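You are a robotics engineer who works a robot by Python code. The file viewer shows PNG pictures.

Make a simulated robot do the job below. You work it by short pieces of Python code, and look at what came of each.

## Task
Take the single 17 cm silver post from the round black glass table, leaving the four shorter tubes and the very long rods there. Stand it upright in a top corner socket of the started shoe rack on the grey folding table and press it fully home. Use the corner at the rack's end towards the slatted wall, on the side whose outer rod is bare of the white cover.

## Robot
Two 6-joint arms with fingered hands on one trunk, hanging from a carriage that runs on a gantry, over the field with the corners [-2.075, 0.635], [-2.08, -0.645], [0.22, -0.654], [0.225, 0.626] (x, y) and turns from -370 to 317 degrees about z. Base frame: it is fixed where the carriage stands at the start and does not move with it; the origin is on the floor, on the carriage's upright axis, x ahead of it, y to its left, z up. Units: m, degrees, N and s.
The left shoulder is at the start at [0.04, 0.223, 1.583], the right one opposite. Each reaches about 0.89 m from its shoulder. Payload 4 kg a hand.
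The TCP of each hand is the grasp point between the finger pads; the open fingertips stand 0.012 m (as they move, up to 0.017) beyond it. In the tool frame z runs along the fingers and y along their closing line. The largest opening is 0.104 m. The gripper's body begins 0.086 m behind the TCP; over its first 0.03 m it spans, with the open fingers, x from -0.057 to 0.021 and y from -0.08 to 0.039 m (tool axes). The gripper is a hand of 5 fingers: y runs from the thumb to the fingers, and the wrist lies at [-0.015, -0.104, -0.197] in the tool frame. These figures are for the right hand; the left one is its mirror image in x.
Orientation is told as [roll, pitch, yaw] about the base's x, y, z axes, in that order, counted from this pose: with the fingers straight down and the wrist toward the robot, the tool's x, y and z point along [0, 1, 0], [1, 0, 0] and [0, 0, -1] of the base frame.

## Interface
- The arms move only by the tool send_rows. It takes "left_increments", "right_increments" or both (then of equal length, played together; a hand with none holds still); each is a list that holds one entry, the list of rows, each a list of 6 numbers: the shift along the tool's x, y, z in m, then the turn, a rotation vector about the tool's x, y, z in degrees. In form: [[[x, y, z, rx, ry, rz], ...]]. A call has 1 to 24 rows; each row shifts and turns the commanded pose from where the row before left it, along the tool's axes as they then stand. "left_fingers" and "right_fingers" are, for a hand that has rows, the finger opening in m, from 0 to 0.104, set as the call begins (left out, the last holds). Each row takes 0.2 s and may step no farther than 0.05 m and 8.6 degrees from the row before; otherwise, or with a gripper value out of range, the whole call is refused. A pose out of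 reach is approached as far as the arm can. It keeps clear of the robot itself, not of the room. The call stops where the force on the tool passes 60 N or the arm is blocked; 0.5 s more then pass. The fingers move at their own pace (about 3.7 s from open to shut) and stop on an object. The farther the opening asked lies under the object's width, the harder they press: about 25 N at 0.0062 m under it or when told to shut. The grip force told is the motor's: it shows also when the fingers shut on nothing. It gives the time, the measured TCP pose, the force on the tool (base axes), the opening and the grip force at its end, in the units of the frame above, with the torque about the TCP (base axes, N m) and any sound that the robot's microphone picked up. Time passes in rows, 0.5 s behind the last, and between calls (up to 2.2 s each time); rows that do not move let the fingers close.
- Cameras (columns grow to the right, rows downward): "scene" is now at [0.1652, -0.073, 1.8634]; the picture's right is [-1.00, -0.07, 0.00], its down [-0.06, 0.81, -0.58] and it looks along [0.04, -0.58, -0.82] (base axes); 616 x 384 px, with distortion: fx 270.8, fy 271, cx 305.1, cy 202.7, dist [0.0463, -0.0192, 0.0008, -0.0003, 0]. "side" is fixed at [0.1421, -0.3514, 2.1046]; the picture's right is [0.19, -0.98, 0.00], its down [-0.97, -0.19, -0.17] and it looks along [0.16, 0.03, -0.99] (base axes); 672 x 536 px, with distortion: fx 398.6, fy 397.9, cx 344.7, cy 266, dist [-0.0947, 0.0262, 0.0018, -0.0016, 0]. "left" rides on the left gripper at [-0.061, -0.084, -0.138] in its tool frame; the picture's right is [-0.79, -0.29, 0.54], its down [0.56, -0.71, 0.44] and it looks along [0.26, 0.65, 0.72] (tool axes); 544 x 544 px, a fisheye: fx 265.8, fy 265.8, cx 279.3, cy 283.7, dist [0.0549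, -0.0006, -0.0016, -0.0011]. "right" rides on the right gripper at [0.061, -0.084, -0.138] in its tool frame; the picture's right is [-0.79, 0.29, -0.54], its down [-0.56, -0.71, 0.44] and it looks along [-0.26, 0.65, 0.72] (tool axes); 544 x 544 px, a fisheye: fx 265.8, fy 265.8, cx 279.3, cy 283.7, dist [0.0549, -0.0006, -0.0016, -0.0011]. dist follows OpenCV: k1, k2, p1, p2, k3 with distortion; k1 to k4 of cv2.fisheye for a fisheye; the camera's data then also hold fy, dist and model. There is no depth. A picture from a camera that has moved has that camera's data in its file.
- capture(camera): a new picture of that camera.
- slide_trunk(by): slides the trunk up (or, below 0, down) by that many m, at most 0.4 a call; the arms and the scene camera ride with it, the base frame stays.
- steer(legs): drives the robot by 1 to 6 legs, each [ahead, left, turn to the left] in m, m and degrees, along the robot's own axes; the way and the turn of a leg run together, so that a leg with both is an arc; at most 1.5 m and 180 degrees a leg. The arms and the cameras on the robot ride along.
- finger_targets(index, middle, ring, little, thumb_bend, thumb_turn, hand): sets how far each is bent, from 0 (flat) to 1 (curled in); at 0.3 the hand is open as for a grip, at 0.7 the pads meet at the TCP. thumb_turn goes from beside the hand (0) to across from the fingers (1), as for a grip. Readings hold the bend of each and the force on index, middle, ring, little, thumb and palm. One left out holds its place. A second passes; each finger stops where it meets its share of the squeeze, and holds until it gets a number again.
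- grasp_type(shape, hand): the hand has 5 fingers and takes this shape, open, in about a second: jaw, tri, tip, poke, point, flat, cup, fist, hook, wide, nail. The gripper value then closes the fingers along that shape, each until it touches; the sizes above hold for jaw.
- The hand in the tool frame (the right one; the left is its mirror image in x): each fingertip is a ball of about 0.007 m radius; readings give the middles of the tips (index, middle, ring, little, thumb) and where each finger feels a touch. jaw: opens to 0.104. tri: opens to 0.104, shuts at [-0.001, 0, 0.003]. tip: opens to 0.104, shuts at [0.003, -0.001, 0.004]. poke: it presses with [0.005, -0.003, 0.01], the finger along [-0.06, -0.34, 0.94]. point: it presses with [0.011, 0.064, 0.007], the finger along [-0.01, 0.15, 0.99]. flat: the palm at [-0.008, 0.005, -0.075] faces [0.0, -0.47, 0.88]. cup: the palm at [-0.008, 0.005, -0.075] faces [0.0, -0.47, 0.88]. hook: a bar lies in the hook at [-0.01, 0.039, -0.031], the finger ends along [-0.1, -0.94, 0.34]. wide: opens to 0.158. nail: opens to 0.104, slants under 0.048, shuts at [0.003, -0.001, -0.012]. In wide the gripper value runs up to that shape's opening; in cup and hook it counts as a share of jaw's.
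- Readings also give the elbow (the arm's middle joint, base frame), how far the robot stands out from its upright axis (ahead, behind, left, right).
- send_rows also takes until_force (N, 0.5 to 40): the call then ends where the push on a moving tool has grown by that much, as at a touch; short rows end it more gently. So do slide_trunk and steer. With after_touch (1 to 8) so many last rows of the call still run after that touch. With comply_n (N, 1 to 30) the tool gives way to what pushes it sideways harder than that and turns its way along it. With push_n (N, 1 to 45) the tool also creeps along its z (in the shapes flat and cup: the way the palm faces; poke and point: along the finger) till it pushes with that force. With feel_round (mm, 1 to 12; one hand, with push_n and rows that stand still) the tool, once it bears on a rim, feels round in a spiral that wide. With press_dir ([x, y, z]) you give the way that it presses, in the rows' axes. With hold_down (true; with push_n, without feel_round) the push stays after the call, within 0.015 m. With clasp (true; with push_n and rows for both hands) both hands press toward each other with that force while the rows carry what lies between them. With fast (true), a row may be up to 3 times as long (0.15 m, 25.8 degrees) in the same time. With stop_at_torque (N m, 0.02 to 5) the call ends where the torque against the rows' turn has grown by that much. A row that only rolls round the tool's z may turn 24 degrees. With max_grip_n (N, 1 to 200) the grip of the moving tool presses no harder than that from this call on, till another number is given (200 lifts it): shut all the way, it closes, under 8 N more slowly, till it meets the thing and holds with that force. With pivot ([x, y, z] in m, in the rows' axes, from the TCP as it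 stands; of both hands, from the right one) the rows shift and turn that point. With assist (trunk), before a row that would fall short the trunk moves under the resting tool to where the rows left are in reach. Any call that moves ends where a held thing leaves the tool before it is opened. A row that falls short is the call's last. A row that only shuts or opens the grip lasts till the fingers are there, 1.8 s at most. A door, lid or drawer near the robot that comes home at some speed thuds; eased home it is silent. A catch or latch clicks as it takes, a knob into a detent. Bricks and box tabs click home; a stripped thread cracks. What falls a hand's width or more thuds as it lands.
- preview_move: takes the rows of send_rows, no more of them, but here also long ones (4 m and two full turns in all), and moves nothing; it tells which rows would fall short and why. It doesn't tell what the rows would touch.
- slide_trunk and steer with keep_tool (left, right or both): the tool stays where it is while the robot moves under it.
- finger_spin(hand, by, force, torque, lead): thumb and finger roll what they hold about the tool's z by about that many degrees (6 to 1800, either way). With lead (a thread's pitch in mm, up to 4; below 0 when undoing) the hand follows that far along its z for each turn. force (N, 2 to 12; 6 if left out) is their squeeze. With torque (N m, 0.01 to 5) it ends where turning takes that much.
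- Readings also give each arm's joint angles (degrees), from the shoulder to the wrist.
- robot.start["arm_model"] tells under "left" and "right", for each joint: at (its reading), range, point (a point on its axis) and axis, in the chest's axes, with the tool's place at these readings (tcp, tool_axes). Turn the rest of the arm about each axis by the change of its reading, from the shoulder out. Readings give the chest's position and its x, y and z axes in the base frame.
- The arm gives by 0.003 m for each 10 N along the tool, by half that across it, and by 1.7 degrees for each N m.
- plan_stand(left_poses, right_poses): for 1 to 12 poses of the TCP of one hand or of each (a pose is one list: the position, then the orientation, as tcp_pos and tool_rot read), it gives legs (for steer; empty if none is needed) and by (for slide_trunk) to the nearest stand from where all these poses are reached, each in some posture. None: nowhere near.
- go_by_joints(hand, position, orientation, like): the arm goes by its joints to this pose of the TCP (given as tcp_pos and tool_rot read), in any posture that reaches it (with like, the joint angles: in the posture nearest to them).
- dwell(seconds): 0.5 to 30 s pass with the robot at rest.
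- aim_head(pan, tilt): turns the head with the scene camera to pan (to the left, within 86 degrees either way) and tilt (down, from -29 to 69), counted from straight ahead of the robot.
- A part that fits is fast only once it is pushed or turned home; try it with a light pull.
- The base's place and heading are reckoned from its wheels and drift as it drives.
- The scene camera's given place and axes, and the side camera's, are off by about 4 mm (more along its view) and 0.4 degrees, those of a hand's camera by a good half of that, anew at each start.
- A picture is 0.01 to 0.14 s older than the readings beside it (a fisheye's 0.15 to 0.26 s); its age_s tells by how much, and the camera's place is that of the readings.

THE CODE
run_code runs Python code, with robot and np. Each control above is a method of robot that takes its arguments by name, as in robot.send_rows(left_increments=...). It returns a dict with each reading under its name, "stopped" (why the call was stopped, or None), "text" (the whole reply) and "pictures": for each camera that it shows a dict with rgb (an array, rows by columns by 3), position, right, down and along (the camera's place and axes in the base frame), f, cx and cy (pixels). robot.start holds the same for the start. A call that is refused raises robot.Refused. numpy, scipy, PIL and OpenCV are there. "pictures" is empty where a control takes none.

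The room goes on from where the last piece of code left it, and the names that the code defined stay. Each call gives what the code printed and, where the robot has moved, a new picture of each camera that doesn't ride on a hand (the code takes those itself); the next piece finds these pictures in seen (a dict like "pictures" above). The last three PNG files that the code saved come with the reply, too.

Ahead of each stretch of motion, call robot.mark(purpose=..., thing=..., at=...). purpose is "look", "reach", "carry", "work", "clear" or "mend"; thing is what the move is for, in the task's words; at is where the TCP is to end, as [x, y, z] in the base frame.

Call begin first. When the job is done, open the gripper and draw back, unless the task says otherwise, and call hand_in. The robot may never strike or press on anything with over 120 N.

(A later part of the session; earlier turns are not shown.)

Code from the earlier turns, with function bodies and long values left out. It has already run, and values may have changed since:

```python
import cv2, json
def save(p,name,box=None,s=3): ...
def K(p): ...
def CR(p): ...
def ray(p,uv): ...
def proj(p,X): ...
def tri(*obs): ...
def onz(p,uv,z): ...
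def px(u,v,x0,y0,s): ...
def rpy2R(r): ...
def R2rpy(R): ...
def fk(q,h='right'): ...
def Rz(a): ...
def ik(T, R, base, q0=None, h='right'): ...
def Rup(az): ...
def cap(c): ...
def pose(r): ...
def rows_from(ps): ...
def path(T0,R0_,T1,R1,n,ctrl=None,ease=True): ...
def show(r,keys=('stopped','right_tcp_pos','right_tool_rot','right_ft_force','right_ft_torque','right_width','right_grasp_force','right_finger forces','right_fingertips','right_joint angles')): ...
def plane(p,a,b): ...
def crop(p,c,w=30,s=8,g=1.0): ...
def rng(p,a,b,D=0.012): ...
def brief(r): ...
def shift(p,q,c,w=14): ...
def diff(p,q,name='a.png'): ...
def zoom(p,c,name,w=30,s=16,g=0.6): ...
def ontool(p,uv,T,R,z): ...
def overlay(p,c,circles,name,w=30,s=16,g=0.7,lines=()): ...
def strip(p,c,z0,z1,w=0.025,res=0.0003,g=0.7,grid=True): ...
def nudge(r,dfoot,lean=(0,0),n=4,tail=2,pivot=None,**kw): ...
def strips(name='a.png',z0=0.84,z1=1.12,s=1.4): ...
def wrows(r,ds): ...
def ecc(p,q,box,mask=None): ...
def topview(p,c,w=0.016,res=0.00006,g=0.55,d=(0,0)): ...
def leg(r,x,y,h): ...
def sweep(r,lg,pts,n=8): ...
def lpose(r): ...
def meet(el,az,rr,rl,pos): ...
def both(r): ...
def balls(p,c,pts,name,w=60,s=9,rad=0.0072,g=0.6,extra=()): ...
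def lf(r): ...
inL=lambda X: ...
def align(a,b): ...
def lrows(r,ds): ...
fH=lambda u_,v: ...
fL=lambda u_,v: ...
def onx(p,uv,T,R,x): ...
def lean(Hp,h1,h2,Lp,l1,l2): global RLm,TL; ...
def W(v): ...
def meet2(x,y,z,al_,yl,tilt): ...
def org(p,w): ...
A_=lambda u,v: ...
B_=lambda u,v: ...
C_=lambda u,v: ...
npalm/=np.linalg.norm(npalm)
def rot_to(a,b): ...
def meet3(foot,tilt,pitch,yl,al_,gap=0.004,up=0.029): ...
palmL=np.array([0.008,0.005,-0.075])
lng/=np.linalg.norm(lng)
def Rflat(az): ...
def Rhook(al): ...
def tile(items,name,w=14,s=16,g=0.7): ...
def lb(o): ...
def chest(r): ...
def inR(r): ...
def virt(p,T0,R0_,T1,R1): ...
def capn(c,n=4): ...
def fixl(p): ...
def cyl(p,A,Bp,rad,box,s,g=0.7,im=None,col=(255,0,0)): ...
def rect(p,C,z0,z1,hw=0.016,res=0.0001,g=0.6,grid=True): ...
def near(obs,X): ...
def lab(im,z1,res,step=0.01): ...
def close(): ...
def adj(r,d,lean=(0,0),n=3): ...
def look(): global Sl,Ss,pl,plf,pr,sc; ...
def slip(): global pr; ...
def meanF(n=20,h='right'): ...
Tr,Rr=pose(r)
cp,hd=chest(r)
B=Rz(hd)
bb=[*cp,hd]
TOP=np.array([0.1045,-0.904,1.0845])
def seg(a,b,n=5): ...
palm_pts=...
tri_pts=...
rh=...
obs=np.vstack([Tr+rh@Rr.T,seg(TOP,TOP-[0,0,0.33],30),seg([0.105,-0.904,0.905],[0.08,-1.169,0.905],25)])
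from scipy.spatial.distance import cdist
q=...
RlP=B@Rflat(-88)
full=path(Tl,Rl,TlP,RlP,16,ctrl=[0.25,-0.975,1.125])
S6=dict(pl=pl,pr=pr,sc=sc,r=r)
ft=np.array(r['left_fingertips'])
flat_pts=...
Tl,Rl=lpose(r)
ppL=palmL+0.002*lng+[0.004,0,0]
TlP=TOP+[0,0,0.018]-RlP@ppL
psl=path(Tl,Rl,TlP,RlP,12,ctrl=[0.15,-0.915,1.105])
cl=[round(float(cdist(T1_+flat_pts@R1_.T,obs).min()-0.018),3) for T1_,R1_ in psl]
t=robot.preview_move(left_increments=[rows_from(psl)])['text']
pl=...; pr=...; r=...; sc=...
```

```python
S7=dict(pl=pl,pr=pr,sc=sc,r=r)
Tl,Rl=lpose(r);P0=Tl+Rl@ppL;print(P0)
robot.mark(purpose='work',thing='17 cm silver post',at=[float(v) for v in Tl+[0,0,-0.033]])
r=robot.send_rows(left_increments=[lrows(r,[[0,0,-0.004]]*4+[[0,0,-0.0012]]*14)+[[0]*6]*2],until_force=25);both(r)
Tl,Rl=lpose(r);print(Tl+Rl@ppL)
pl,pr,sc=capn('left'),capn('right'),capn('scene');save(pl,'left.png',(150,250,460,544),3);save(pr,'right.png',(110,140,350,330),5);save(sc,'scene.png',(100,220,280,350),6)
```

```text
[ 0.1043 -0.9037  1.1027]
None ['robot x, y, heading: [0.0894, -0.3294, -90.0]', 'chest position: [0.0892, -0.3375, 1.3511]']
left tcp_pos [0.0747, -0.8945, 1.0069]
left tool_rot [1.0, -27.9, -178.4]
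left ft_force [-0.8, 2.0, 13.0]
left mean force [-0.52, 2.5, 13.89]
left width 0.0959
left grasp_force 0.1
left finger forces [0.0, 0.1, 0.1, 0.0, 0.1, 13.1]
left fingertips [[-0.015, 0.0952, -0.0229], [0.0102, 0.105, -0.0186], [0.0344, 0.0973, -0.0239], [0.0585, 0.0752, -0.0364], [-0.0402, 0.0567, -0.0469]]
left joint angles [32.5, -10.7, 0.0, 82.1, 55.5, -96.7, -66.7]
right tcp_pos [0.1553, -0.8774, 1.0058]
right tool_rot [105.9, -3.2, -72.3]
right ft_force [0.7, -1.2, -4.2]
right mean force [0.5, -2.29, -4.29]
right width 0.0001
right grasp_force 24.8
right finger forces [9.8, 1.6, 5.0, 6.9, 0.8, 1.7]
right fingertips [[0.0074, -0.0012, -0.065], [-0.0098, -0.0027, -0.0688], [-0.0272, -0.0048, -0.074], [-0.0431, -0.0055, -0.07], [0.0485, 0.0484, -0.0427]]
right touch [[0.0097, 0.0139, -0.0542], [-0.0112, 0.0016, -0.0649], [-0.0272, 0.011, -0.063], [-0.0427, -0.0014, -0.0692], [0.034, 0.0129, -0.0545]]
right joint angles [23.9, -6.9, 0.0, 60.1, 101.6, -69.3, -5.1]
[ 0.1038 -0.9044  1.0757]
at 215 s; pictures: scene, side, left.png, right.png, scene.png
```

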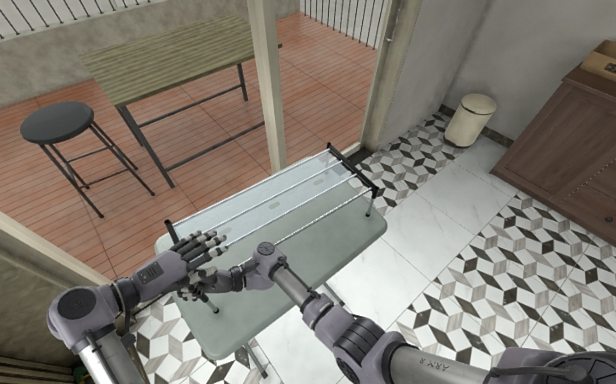

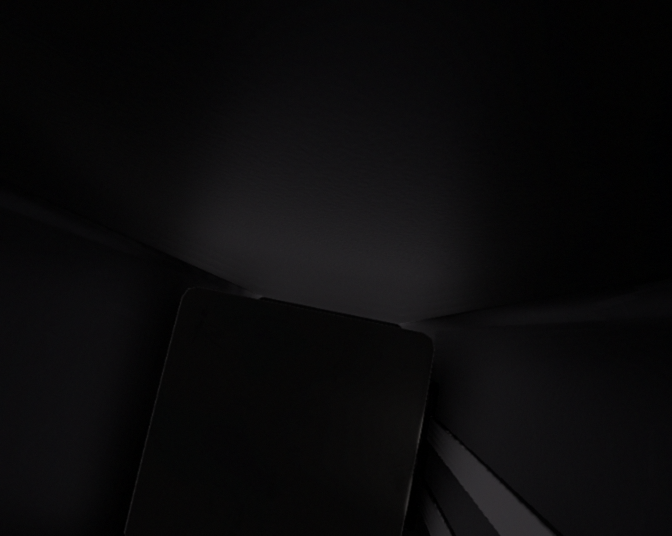

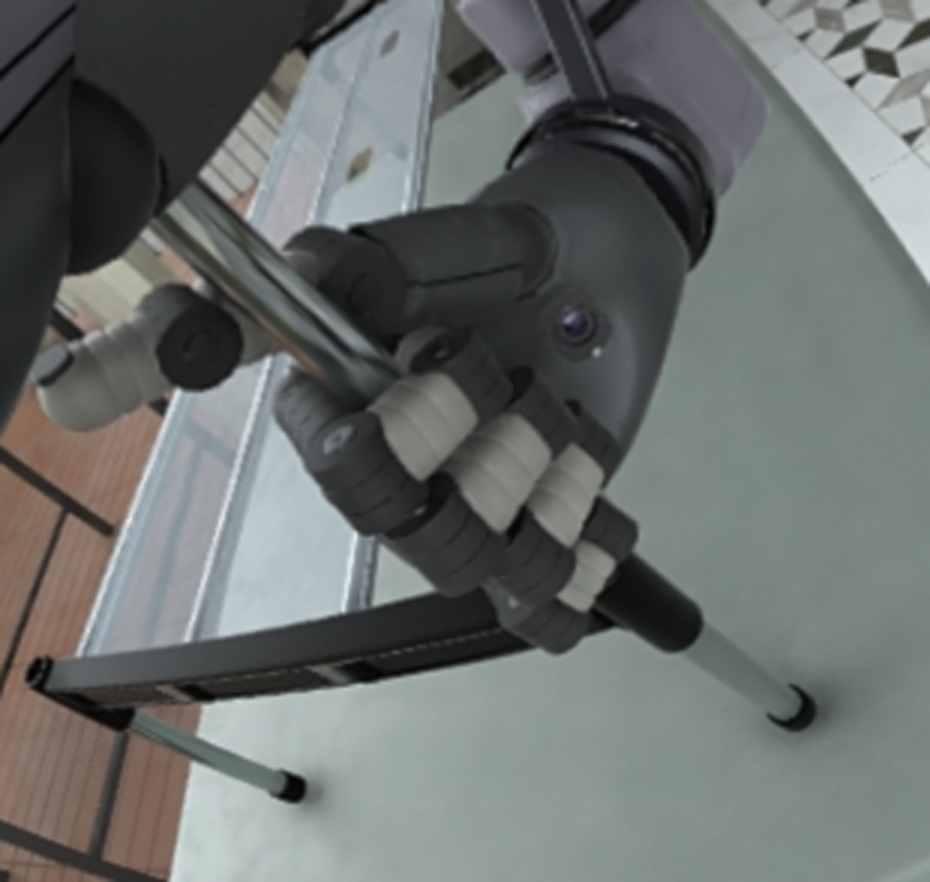

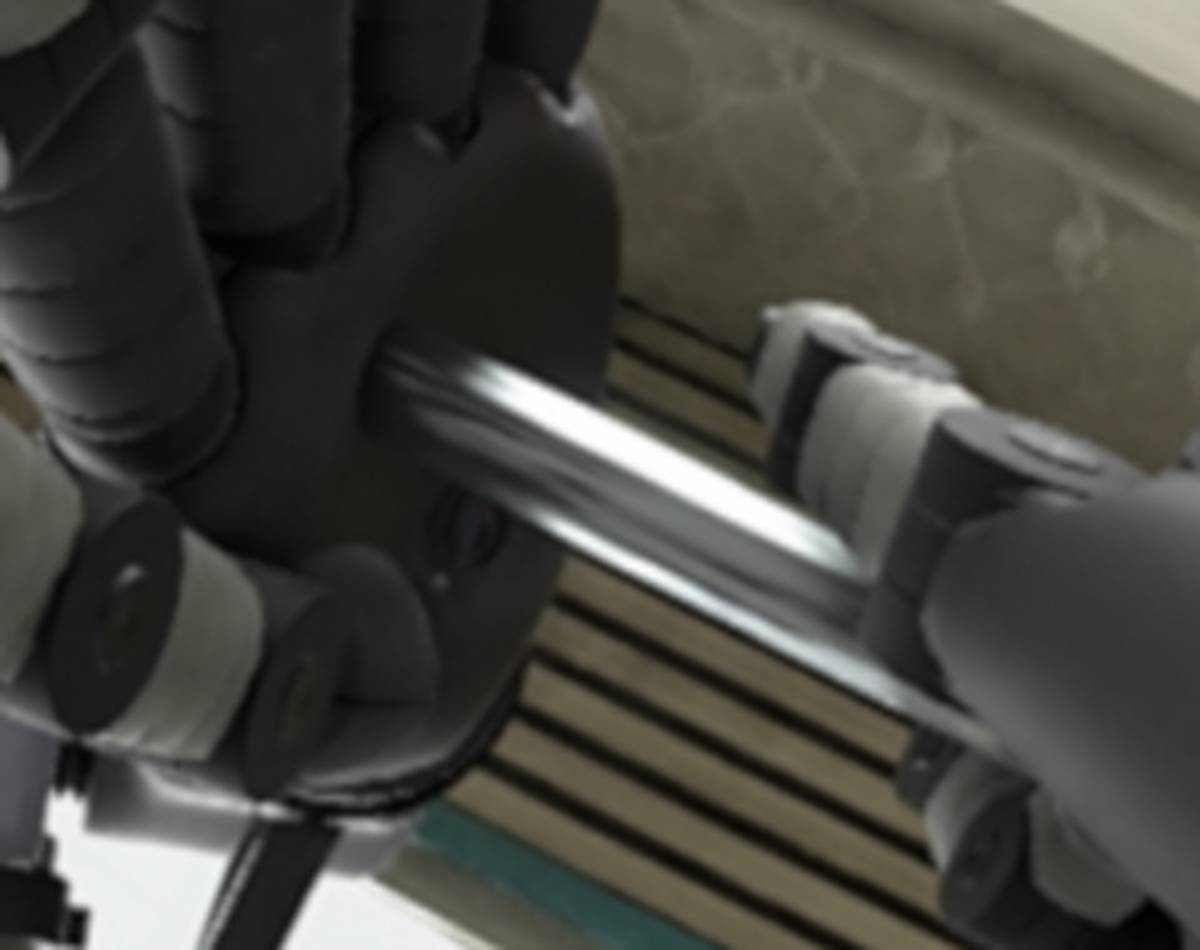

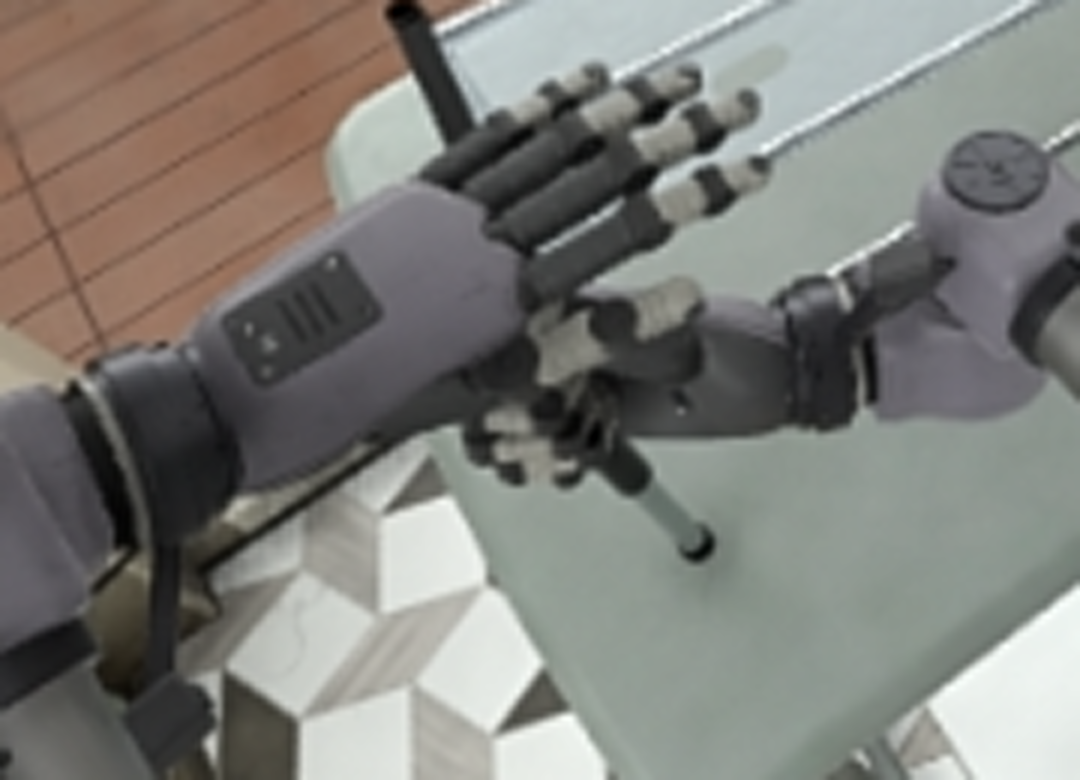

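```python
robot.mark(purpose='work',thing='17 cm silver post',at=[float(v) for v in Tl+[0,0,-0.018]])
r=robot.send_rows(left_increments=[lrows(r,[[0,0.00006,-0.0012]]*15)+[[0]*6]*3],right_increments=[wrows(r,[[0,0,-0.0006]]*10+[[0,0,0]]*5)+[[0]*6]*3],until_force=25);both(r)
Tl,Rl=lpose(r);print(Tl+Rl@ppL)
pl,pr,sc=capn('left'),capn('right'),capn('scene');save(pl,'left.png',(150,250,460,544),3);save(pr,'right.png',(110,140,350,330),5);save(sc,'scene.png',(100,220,280,350),6)
```

```text
None ['robot x, y, heading: [0.0894, -0.3294, -90.0]', 'chest position: [0.0892, -0.3377, 1.3511]']
left tcp_pos [0.0758, -0.894, 0.9933]
left tool_rot [1.1, -27.8, -178.5]
left ft_force [-0.4, -0.4, 21.0]
left mean force [-0.49, 0.18, 21.58]
left width 0.0959
left grasp_force 0.1
left finger forces [0.0, 0.1, 0.0, 0.0, 0.0, 21.4]
left fingertips [[-0.015, 0.0952, -0.0229], [0.0102, 0.105, -0.0186], [0.0344, 0.0973, -0.0239], [0.0585, 0.0752, -0.0364], [-0.0402, 0.0567, -0.0469]]
left joint angles [31.9, -10.5, 0.0, 80.6, 55.4, -95.7, -68.7]
right tcp_pos [0.1562, -0.8788, 0.9988]
right tool_rot [106.1, -3.2, -72.6]
right ft_force [0.2, 0.2, -7.5]
right mean force [0.01, -0.36, -7.74]
right width 0.0001
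right grasp_force 25.0
right finger forces [9.8, 2.1, 4.0, 6.5, 0.1, 2.9]
right fingertips [[0.0074, -0.0012, -0.065], [-0.0098, -0.0027, -0.0688], [-0.0276, -0.0047, -0.0747], [-0.0431, -0.0055, -0.07], [0.0385, 0.0527, -0.0441]]
right touch [[0.0052, 0.002, -0.0588], [-0.011, 0.0011, -0.0648], [-0.0268, 0.0112, -0.064], [-0.0439, -0.0006, -0.0706], None]
right joint angles [24.4, -6.8, 0.0, 58.0, 102.7, -69.5, -6.7]
[ 0.1047 -0.9038  1.0622]
at 218 s; pictures: scene, side, left.png, right.png, scene.png
```

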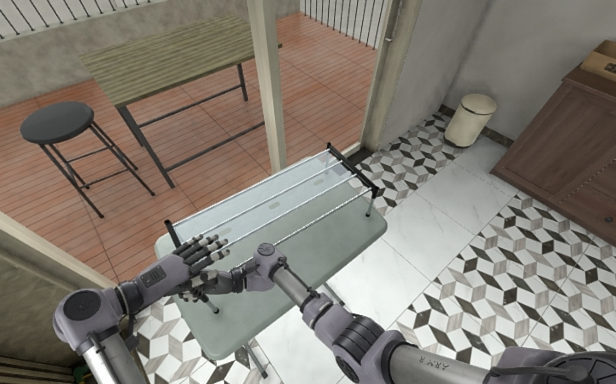

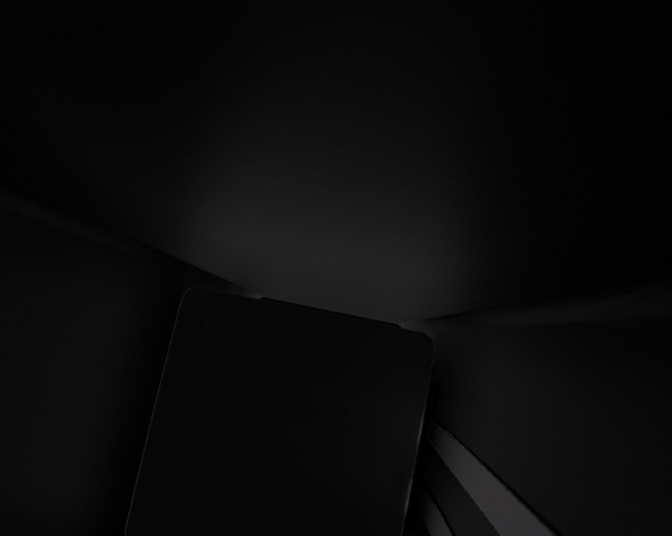

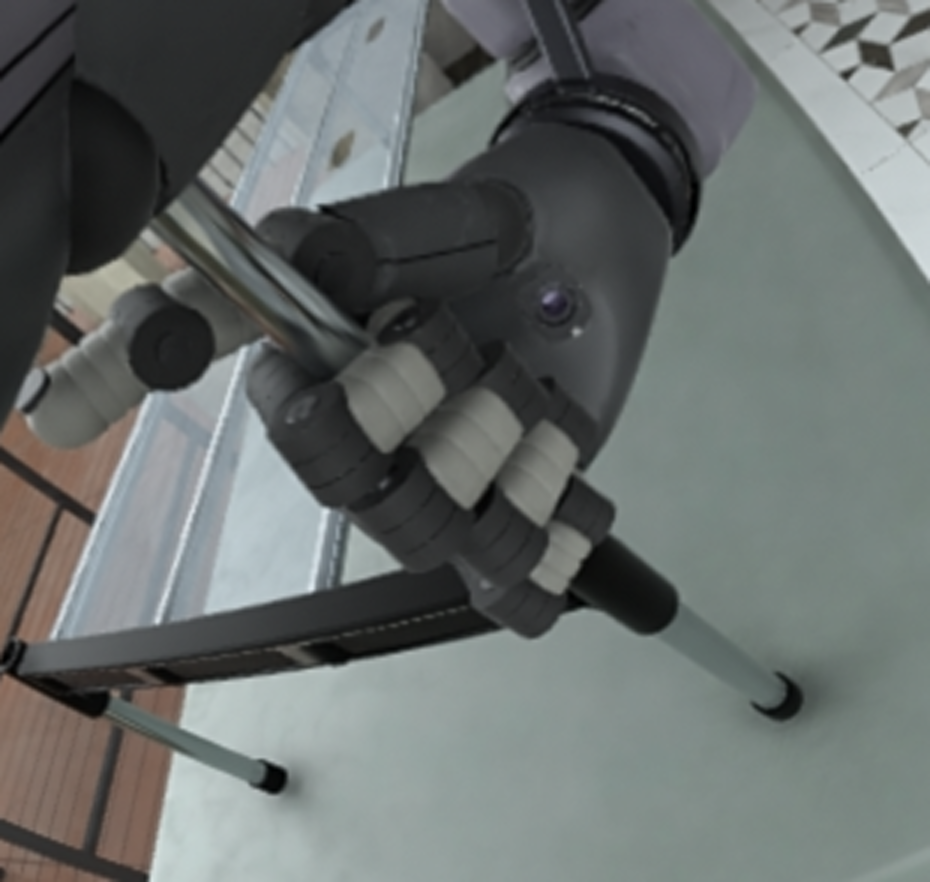

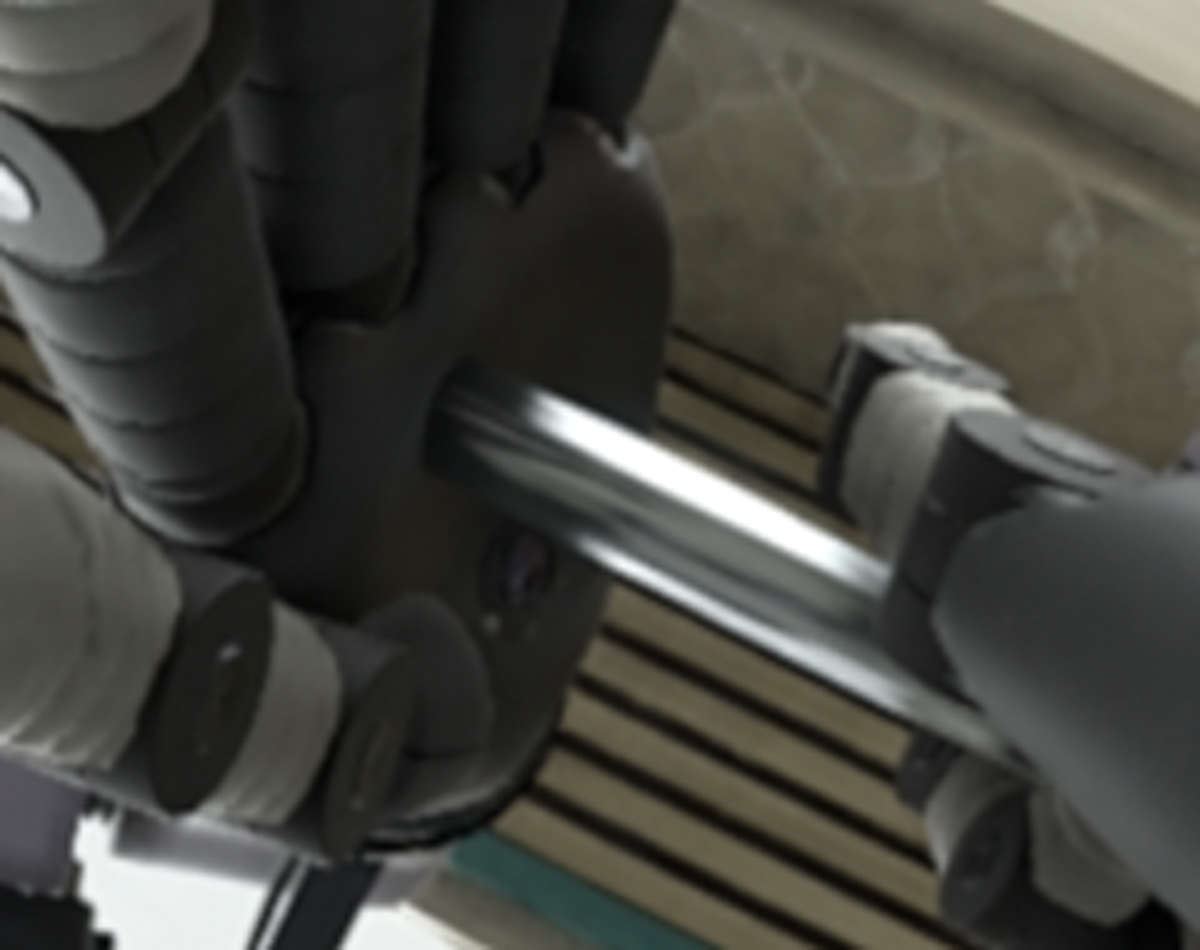

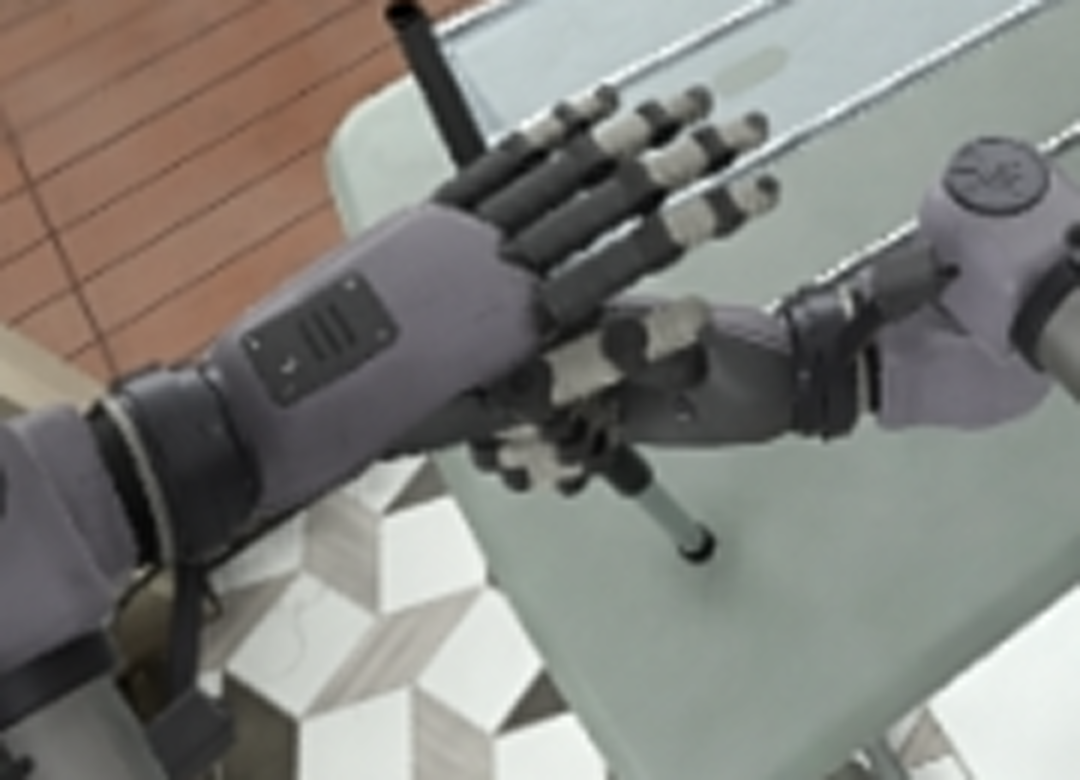

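```python
S8=dict(pl=pl,pr=pr,sc=sc,r=r)
robot.mark(purpose='work',thing='17 cm silver post',at=[float(v) for v in Tl+[0,0,-0.005]])
r=robot.send_rows(left_increments=[lrows(r,[[0,0.00008,-0.001]]*14)+[[0]*6]*3],until_force=22);both(r)
Tl,Rl=lpose(r);print(Tl+Rl@ppL);print([l for l in r['text'].split('\n') if not l.startswith(('left_','right_'))])
pl,pr,sc=capn('left'),capn('right'),capn('scene');save(pl,'left.png',(150,250,460,544),3);save(pr,'right.png',(110,140,350,330),5);save(sc,'scene.png',(100,220,280,350),6)
```

```text
stopped in row 15 (left hand): the force on the tool changed by as much as was asked; the commanded pose now lies on the row's line, as far along as the tool got ['robot x, y, heading: [0.0894, -0.3294, -90.0]', 'chest position: [0.0892, -0.3373, 1.3508]']
left tcp_pos [0.0744, -0.8955, 0.9912]
left tool_rot [2.5, -27.1, -178.9]
left ft_force [-0.2, 0.6, 7.5]
left width 0.0959
left grasp_force 0.0
left finger forces [0.0, 0.0, 0.0, 0.0, 0.0, 6.2]
left fingertips [[-0.0145, 0.0955, -0.0251], [0.0102, 0.105, -0.0186], [0.0344, 0.0973, -0.0239], [0.0585, 0.0752, -0.0364], [-0.0402, 0.0567, -0.0469]]
left joint angles [31.6, -11.0, 0.0, 81.1, 53.9, -95.3, -69.7]
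right tcp_pos [0.1551, -0.8779, 1.0012]
right tool_rot [105.9, -3.6, -72.5]
right ft_force [0.3, -1.5, 0.0]
right width 0.0001
right grasp_force 24.9
right finger forces [9.8, 1.7, 4.2, 6.5, 0.1, 2.8]
right fingertips [[0.0074, -0.0012, -0.065], [-0.0098, -0.0027, -0.0688], [-0.0276, -0.0047, -0.0747], [-0.0431, -0.0055, -0.07], [0.0385, 0.0527, -0.0441]]
right touch [[0.0099, 0.0144, -0.0556], [-0.0112, 0.0003, -0.0646], [-0.0269, 0.0097, -0.0638], [-0.0433, -0.0021, -0.071], None]
right joint angles [24.4, -6.8, 0.0, 58.4, 102.5, -69.6, -6.6]
[ 0.1025 -0.9037  1.0606]
['time_s: 221.9', "left joints allow a turn about the tool's z of: [50.0, -20.0]", 'trunk travel left (down, up): [-0.524, 0.276]', 'robot x, y, heading: [0.0894, -0.3294, -90.0]', 'stands out: [0.626, 0.094, 0.288, 0.285]', 'chest position: [0.0892, -0.3373, 1.3508]', 'chest axes: [[-0.002, -1.0, 0.0004], [1.0, -0.002, 0.0], [0.0, 0.0004, 1.0]]', 'head pan, tilt: [-40.0, 54.0]', "stopped in row 15 (left hand): the force on the tool changed by as much as was asked; the commanded pose now lies on the row's line, as far along as the tool got"]
at 222 s; pictures: scene, side, left.png, right.png, scene.png
```

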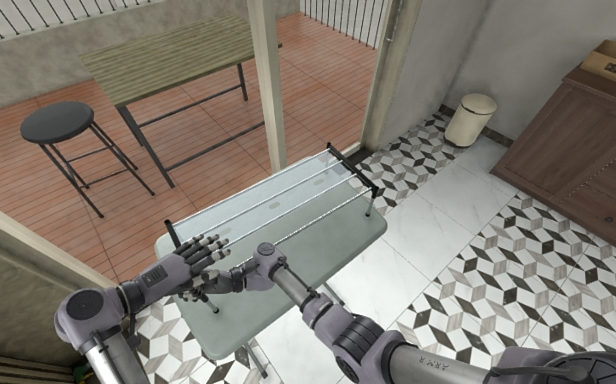

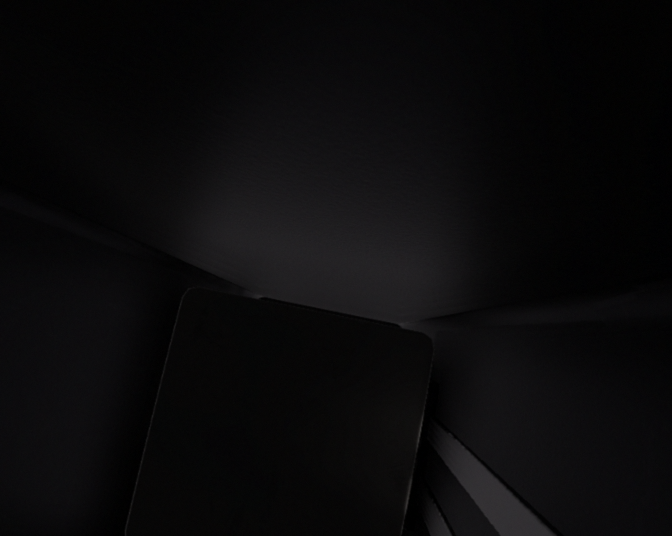

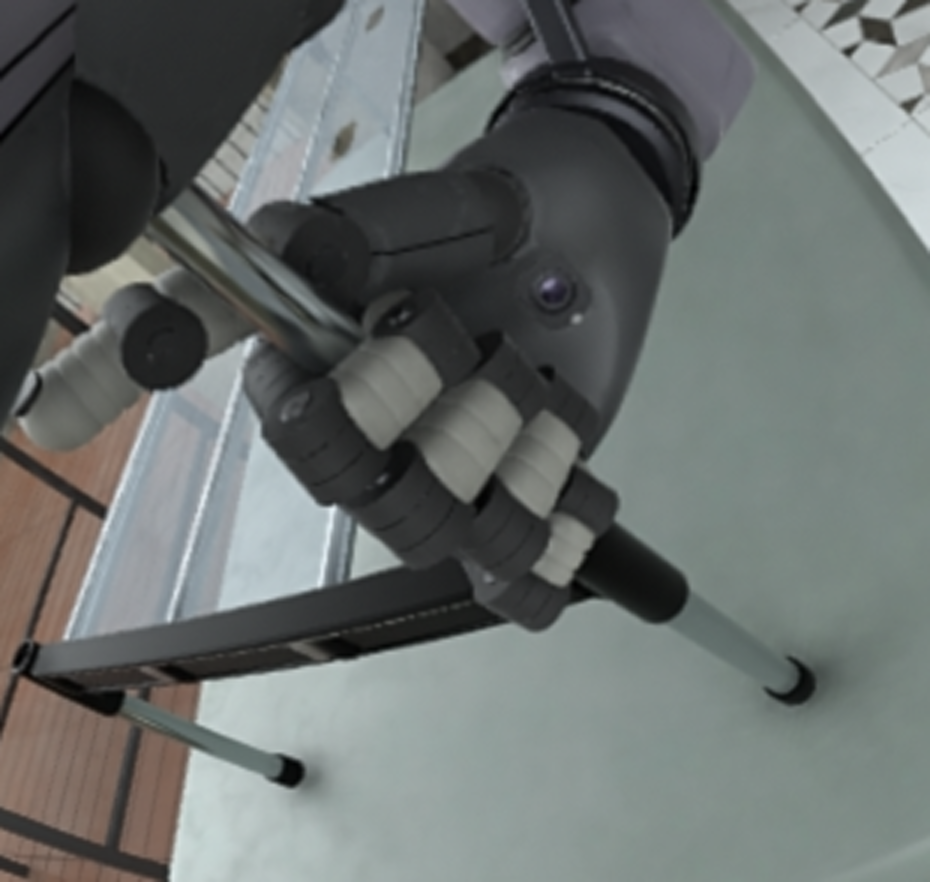

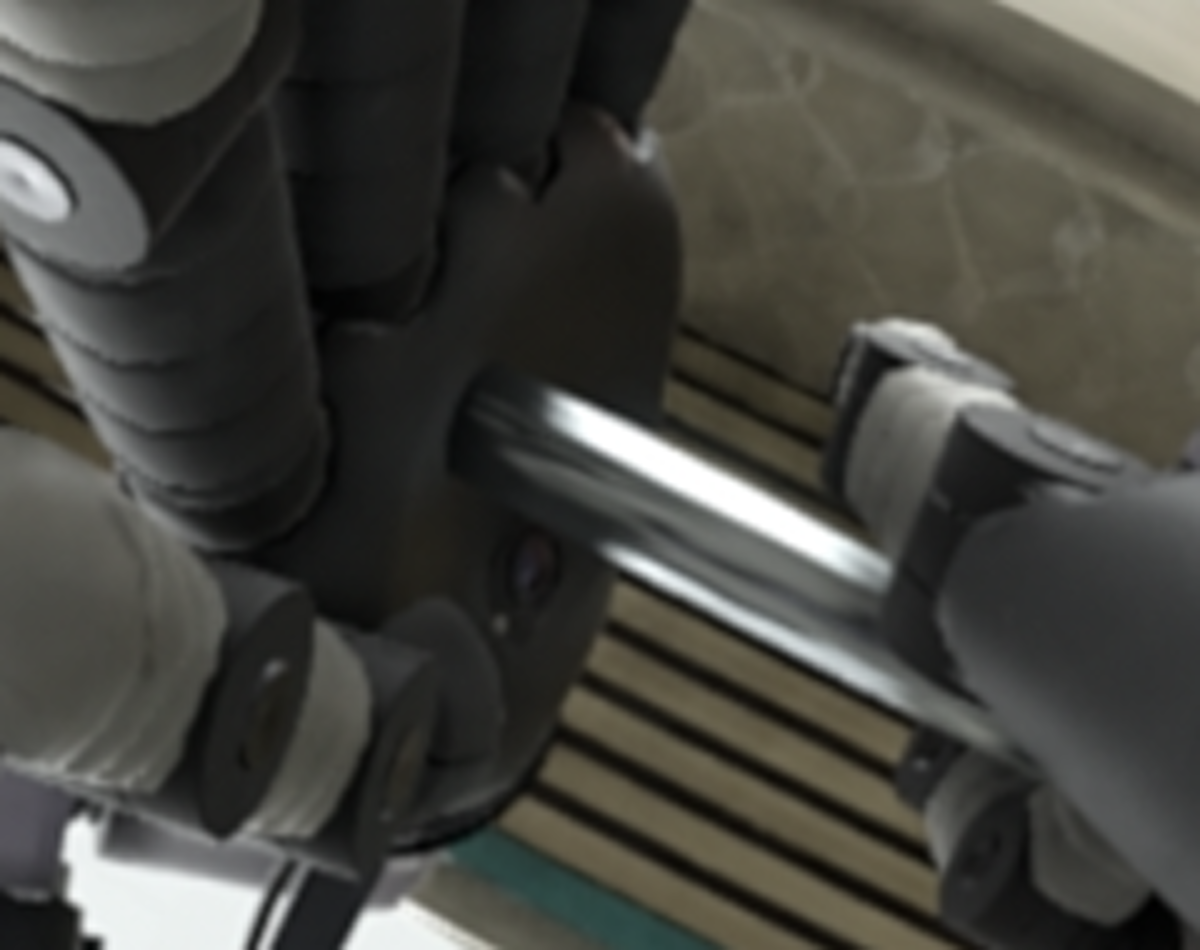

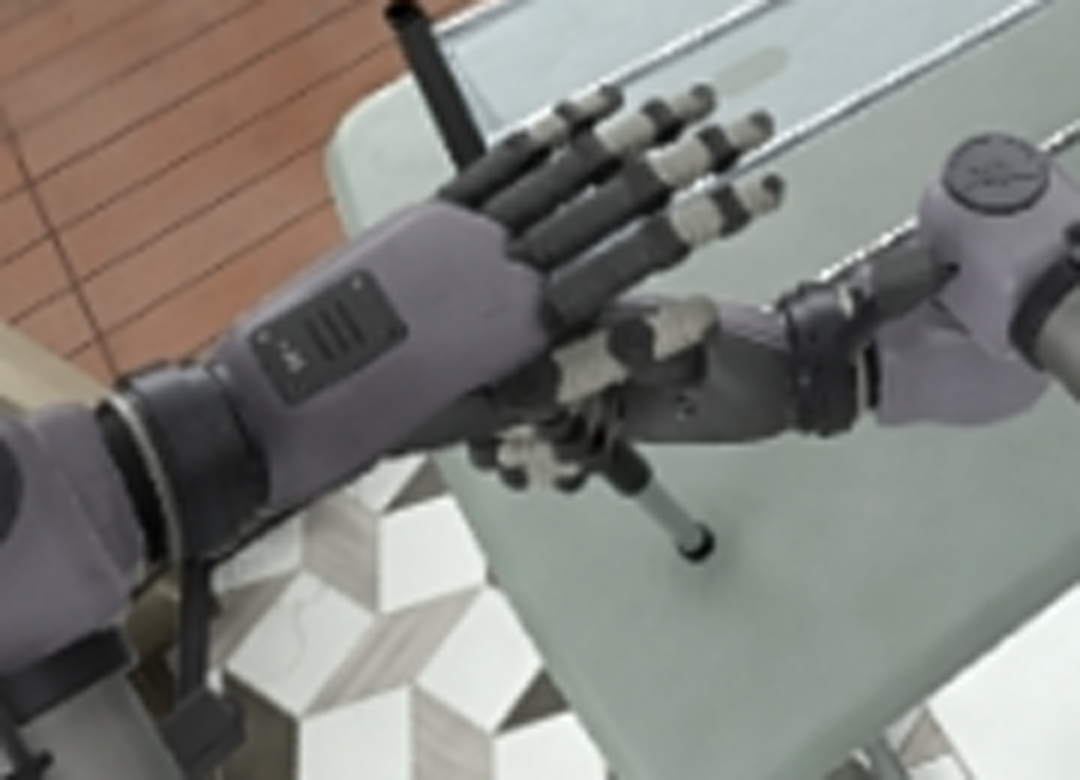

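```python
S9=dict(pl=pl,pr=pr,sc=sc,r=r)
Tl,Rl=lpose(r);TlE=Tl+[0.15,0.03,0.04]
psl=path(Tl,Rl,TlE,Rl,11,ctrl=Tl+[0.005,0,0.055])
obs2=np.vstack([pose(r)[0]+rh@pose(r)[1].T,seg([0.104,-0.904,1.056],[0.104,-0.904,0.76],30)])
print([round(float(cdist(T1_+flat_pts@R1_.T,obs2).min()-0.018),3) for T1_,R1_ in psl])
t=robot.preview_move(left_increments=[rows_from(psl)])['text'];print(t)
if 'would fall short' not in t:
    robot.mark(purpose='clear',thing='17 cm silver post',at=[float(v) for v in TlE])
    r=robot.send_rows(left_increments=[rows_from(psl)+[[0]*6]*2]);both(r)
    prA=capn('right');scA=capn('scene');plA=capn('left')
    Tr,Rr=pose(r)
    robot.mark(purpose='work',thing='17 cm silver post',at=[float(v) for v in Tr+[0,0,0.003]])
    r=robot.send_rows(right_increments=[wrows(r,[[0,0,0.001]]*3)+[[0]*6]*3],until_force=4);brief(r)
    pl,pr,sc=capn('left'),capn('right'),capn('scene');save(pl,'left.png',s=2)
    tile([(S9['pr'],(206,226)),(prA,(206,226)),(pr,(206,226))],'c.png',w=22,s=11,g=0.6)
```

```text
[-0.002, 0.003, 0.011, 0.02, 0.026, 0.029, 0.029, 0.025, 0.018, 0.02, 0.03, 0.04]
every row is in reach
left fingertips at the last pose, as now bent (base frame): [[0.151, -0.85, 1.093], [0.14, -0.876, 1.093], [0.151, -0.9, 1.094], [0.177, -0.923, 1.096], [0.195, -0.824, 1.093]]
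None ['robot x, y, heading: [0.0894, -0.3294, -90.0]', 'chest position: [0.0891, -0.3371, 1.3511]']
left tcp_pos [0.2261, -0.8642, 1.0275]
left tool_rot [2.3, -27.5, -178.8]
left ft_force [-0.4, 0.5, 0.6]
left mean force [0.64, -0.13, 0.24]
left width 0.0959
left grasp_force 0.0
left finger forces [0.1, 0.1, 0.1, 0.0, 0.0, 0.0]
left fingertips [[-0.0145, 0.0955, -0.0251], [0.0102, 0.105, -0.0186], [0.0344, 0.0973, -0.0239], [0.0585, 0.0752, -0.0364], [-0.0402, 0.0567, -0.0469]]
left joint angles [27.5, 11.9, 0.0, 94.3, 78.3, -99.7, -61.6]
right tcp_pos [0.1553, -0.8781, 1.001]
right tool_rot [105.7, -3.5, -72.5]
right ft_force [-0.1, -0.5, 2.5]
right mean force [-0.4, -0.34, 3.13]
right width 0.0001
right grasp_force 25.1
right finger forces [9.8, 2.0, 4.0, 6.8, 0.0, 2.4]
right fingertips [[0.0074, -0.0012, -0.065], [-0.0098, -0.0027, -0.0688], [-0.0276, -0.0047, -0.0747], [-0.0431, -0.0055, -0.07], [0.0385, 0.0527, -0.0441]]
right touch [[0.0061, 0.0012, -0.059], [-0.0108, 0.0016, -0.0649], [-0.027, 0.0117, -0.0642], [-0.0425, -0.0013, -0.0711], None]
right joint angles [24.4, -6.8, 0.0, 58.5, 102.2, -69.4, -6.5]
stopped None
right_tcp_pos [0.1542, -0.8779, 1.003]
right_tool_rot [106.1, -3.3, -72.6]
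right_ft_force [0.5, -0.7, -1.8]
right_mean force [-0.14, 0.09, -1.12]
right_ft_torque [0.05, -0.08, 0.01]
right_width 0.0001
right_grasp_force 24.6
right_bend [1.0, 1.0, 1.0, 1.0, 0.81, 0.12]
right_finger forces [9.8, 2.0, 3.8, 6.7, 0.1, 2.8]
right_fingertips [[0.0074, -0.0012, -0.065], [-0.0098, -0.0027, -0.0688], [-0.0276, -0.0047, -0.0747], [-0.0431, -0.0055, -0.07], [0.0385, 0.0527, -0.0441]]
right_touch [[0.0059, 0.0015, -0.0591], [-0.0104, 0.0013, -0.065], [-0.0276, 0.011, -0.0645], [-0.0435, -0.0009, -0.0711], None]
right_joint angles [24.1, -6.8, 0.0, 59.2, 102.3, -69.4, -5.8]
["right joints allow a turn about the tool's z of: [110.0, -20.0]", 'robot x, y, heading: [0.0894, -0.3294, -90.0]']
at 226 s; pictures: scene, side, left.png, c.png
```

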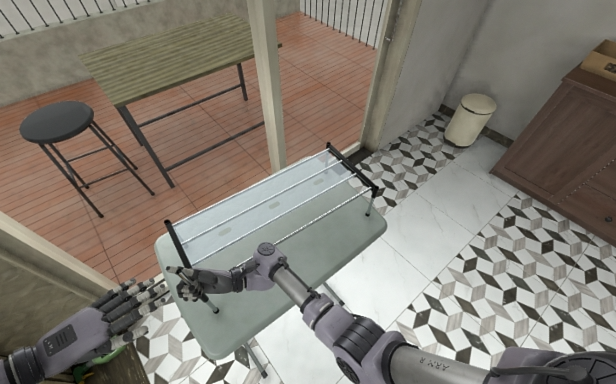

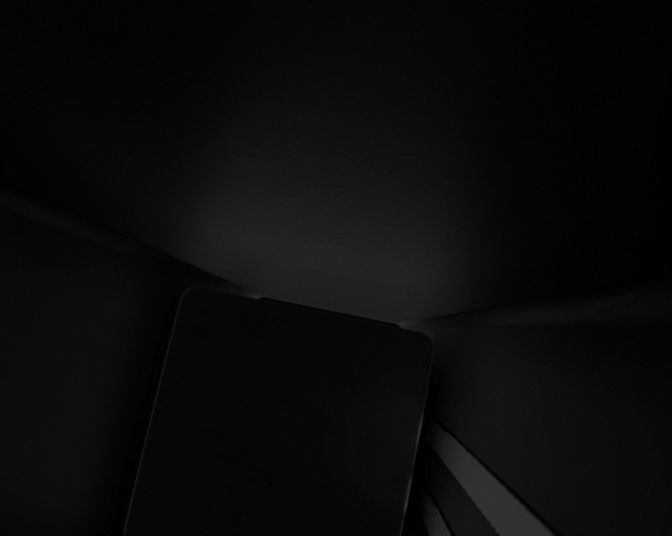

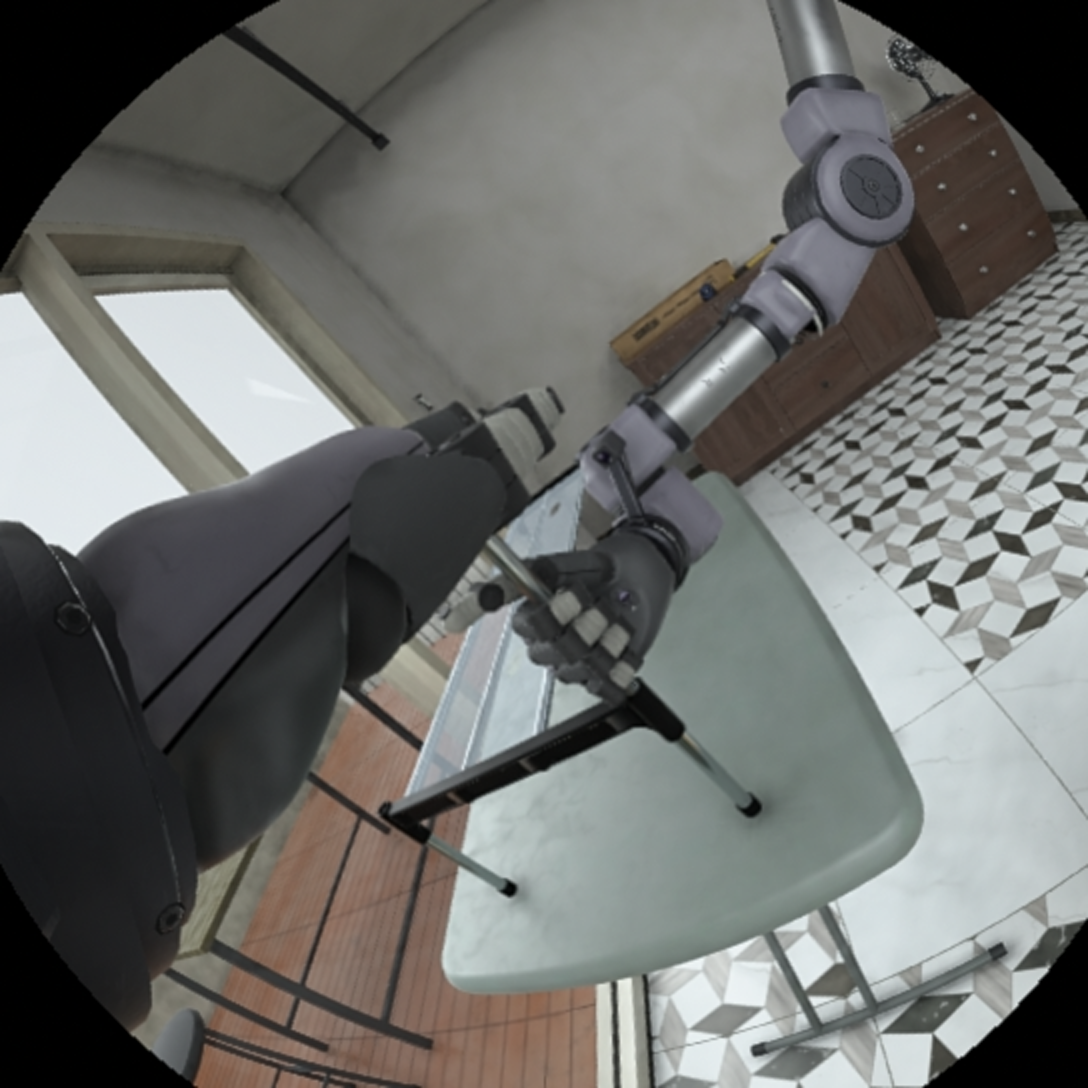

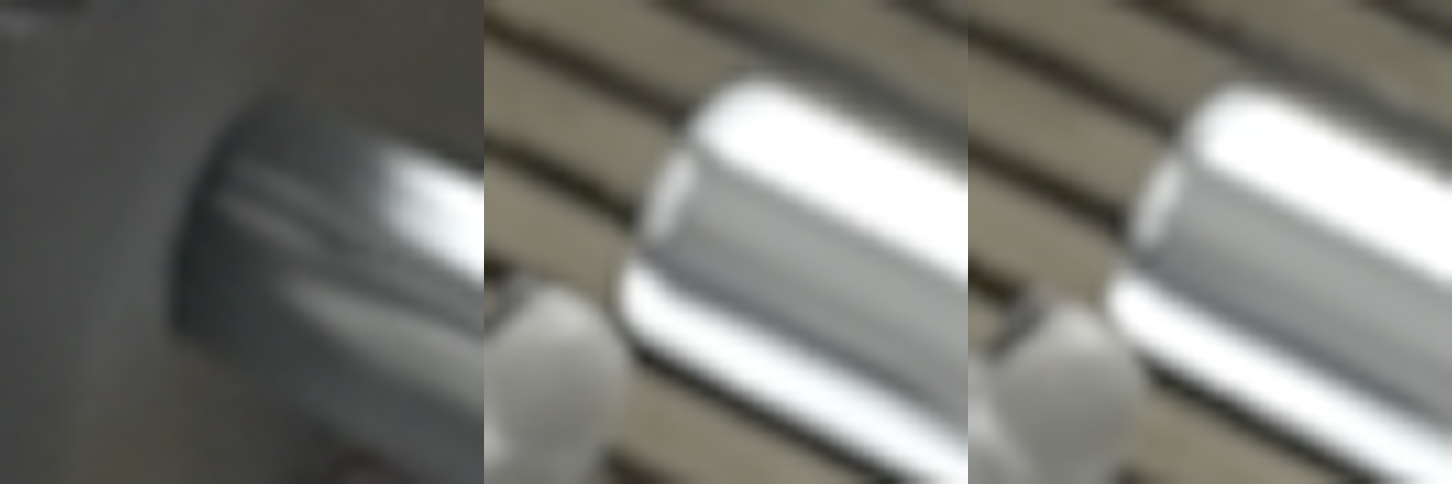

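```python
def sh_(pa,pb,box):
    t=pa['rgb'][box[1]:box[3],box[0]:box[2]].astype(np.float32).mean(2);im=pb['rgb'].astype(np.float32).mean(2)
    M=np.array([[1,0,box[0]],[0,1,box[1]]],np.float32);c,M=cv2.findTransformECC(t,im,M,cv2.MOTION_TRANSLATION);return (M[:,2]-box[:2]).round(2)
for n,box in (('floor',(365,490,420,535)),('table corner',(420,390,475,460)),('sleeve',(322,356,352,382)),('foot',(364,392,386,414)),('fist',(268,294,318,334))): print(n,sh_(plA,pl,box))
print('px per 1 mm up',proj(fixl(pl),[0.105,-0.904,0.871])-proj(fixl(pl),[0.105,-0.904,0.87]),proj(fixl(pl),[0.115,-0.904,0.981])-proj(fixl(pl),[0.115,-0.904,0.98]))
gt=tile([(S6['pr'],(183,212)),(prA,(206,226)),(scA,(180,272))],'c.png',w=22,s=11,g=0.6)
def topz(obs,xy=(0.1045,-0.9035)):
    o,d=ray(*obs);s_=((np.array(xy)-o[:2])@d[:2])/(d[:2]@d[:2]);return o+d*s_
print(topz(gt(240,245)),topz(gt(692,200)))
```

```text
floor [-0.48  0.18]
table corner [-0.18  0.27]
sleeve [-0.13 -1.35]
foot [ 0.27 -0.89]
fist [-0.61 -2.24]
px per 1 mm up [[-0.3985 -0.3972]] [[-0.568  -0.5719]]
[ 0.1046 -0.9033  1.0854] [ 0.1048 -0.9029  1.0653]
at 226 s; pictures: c.png
```

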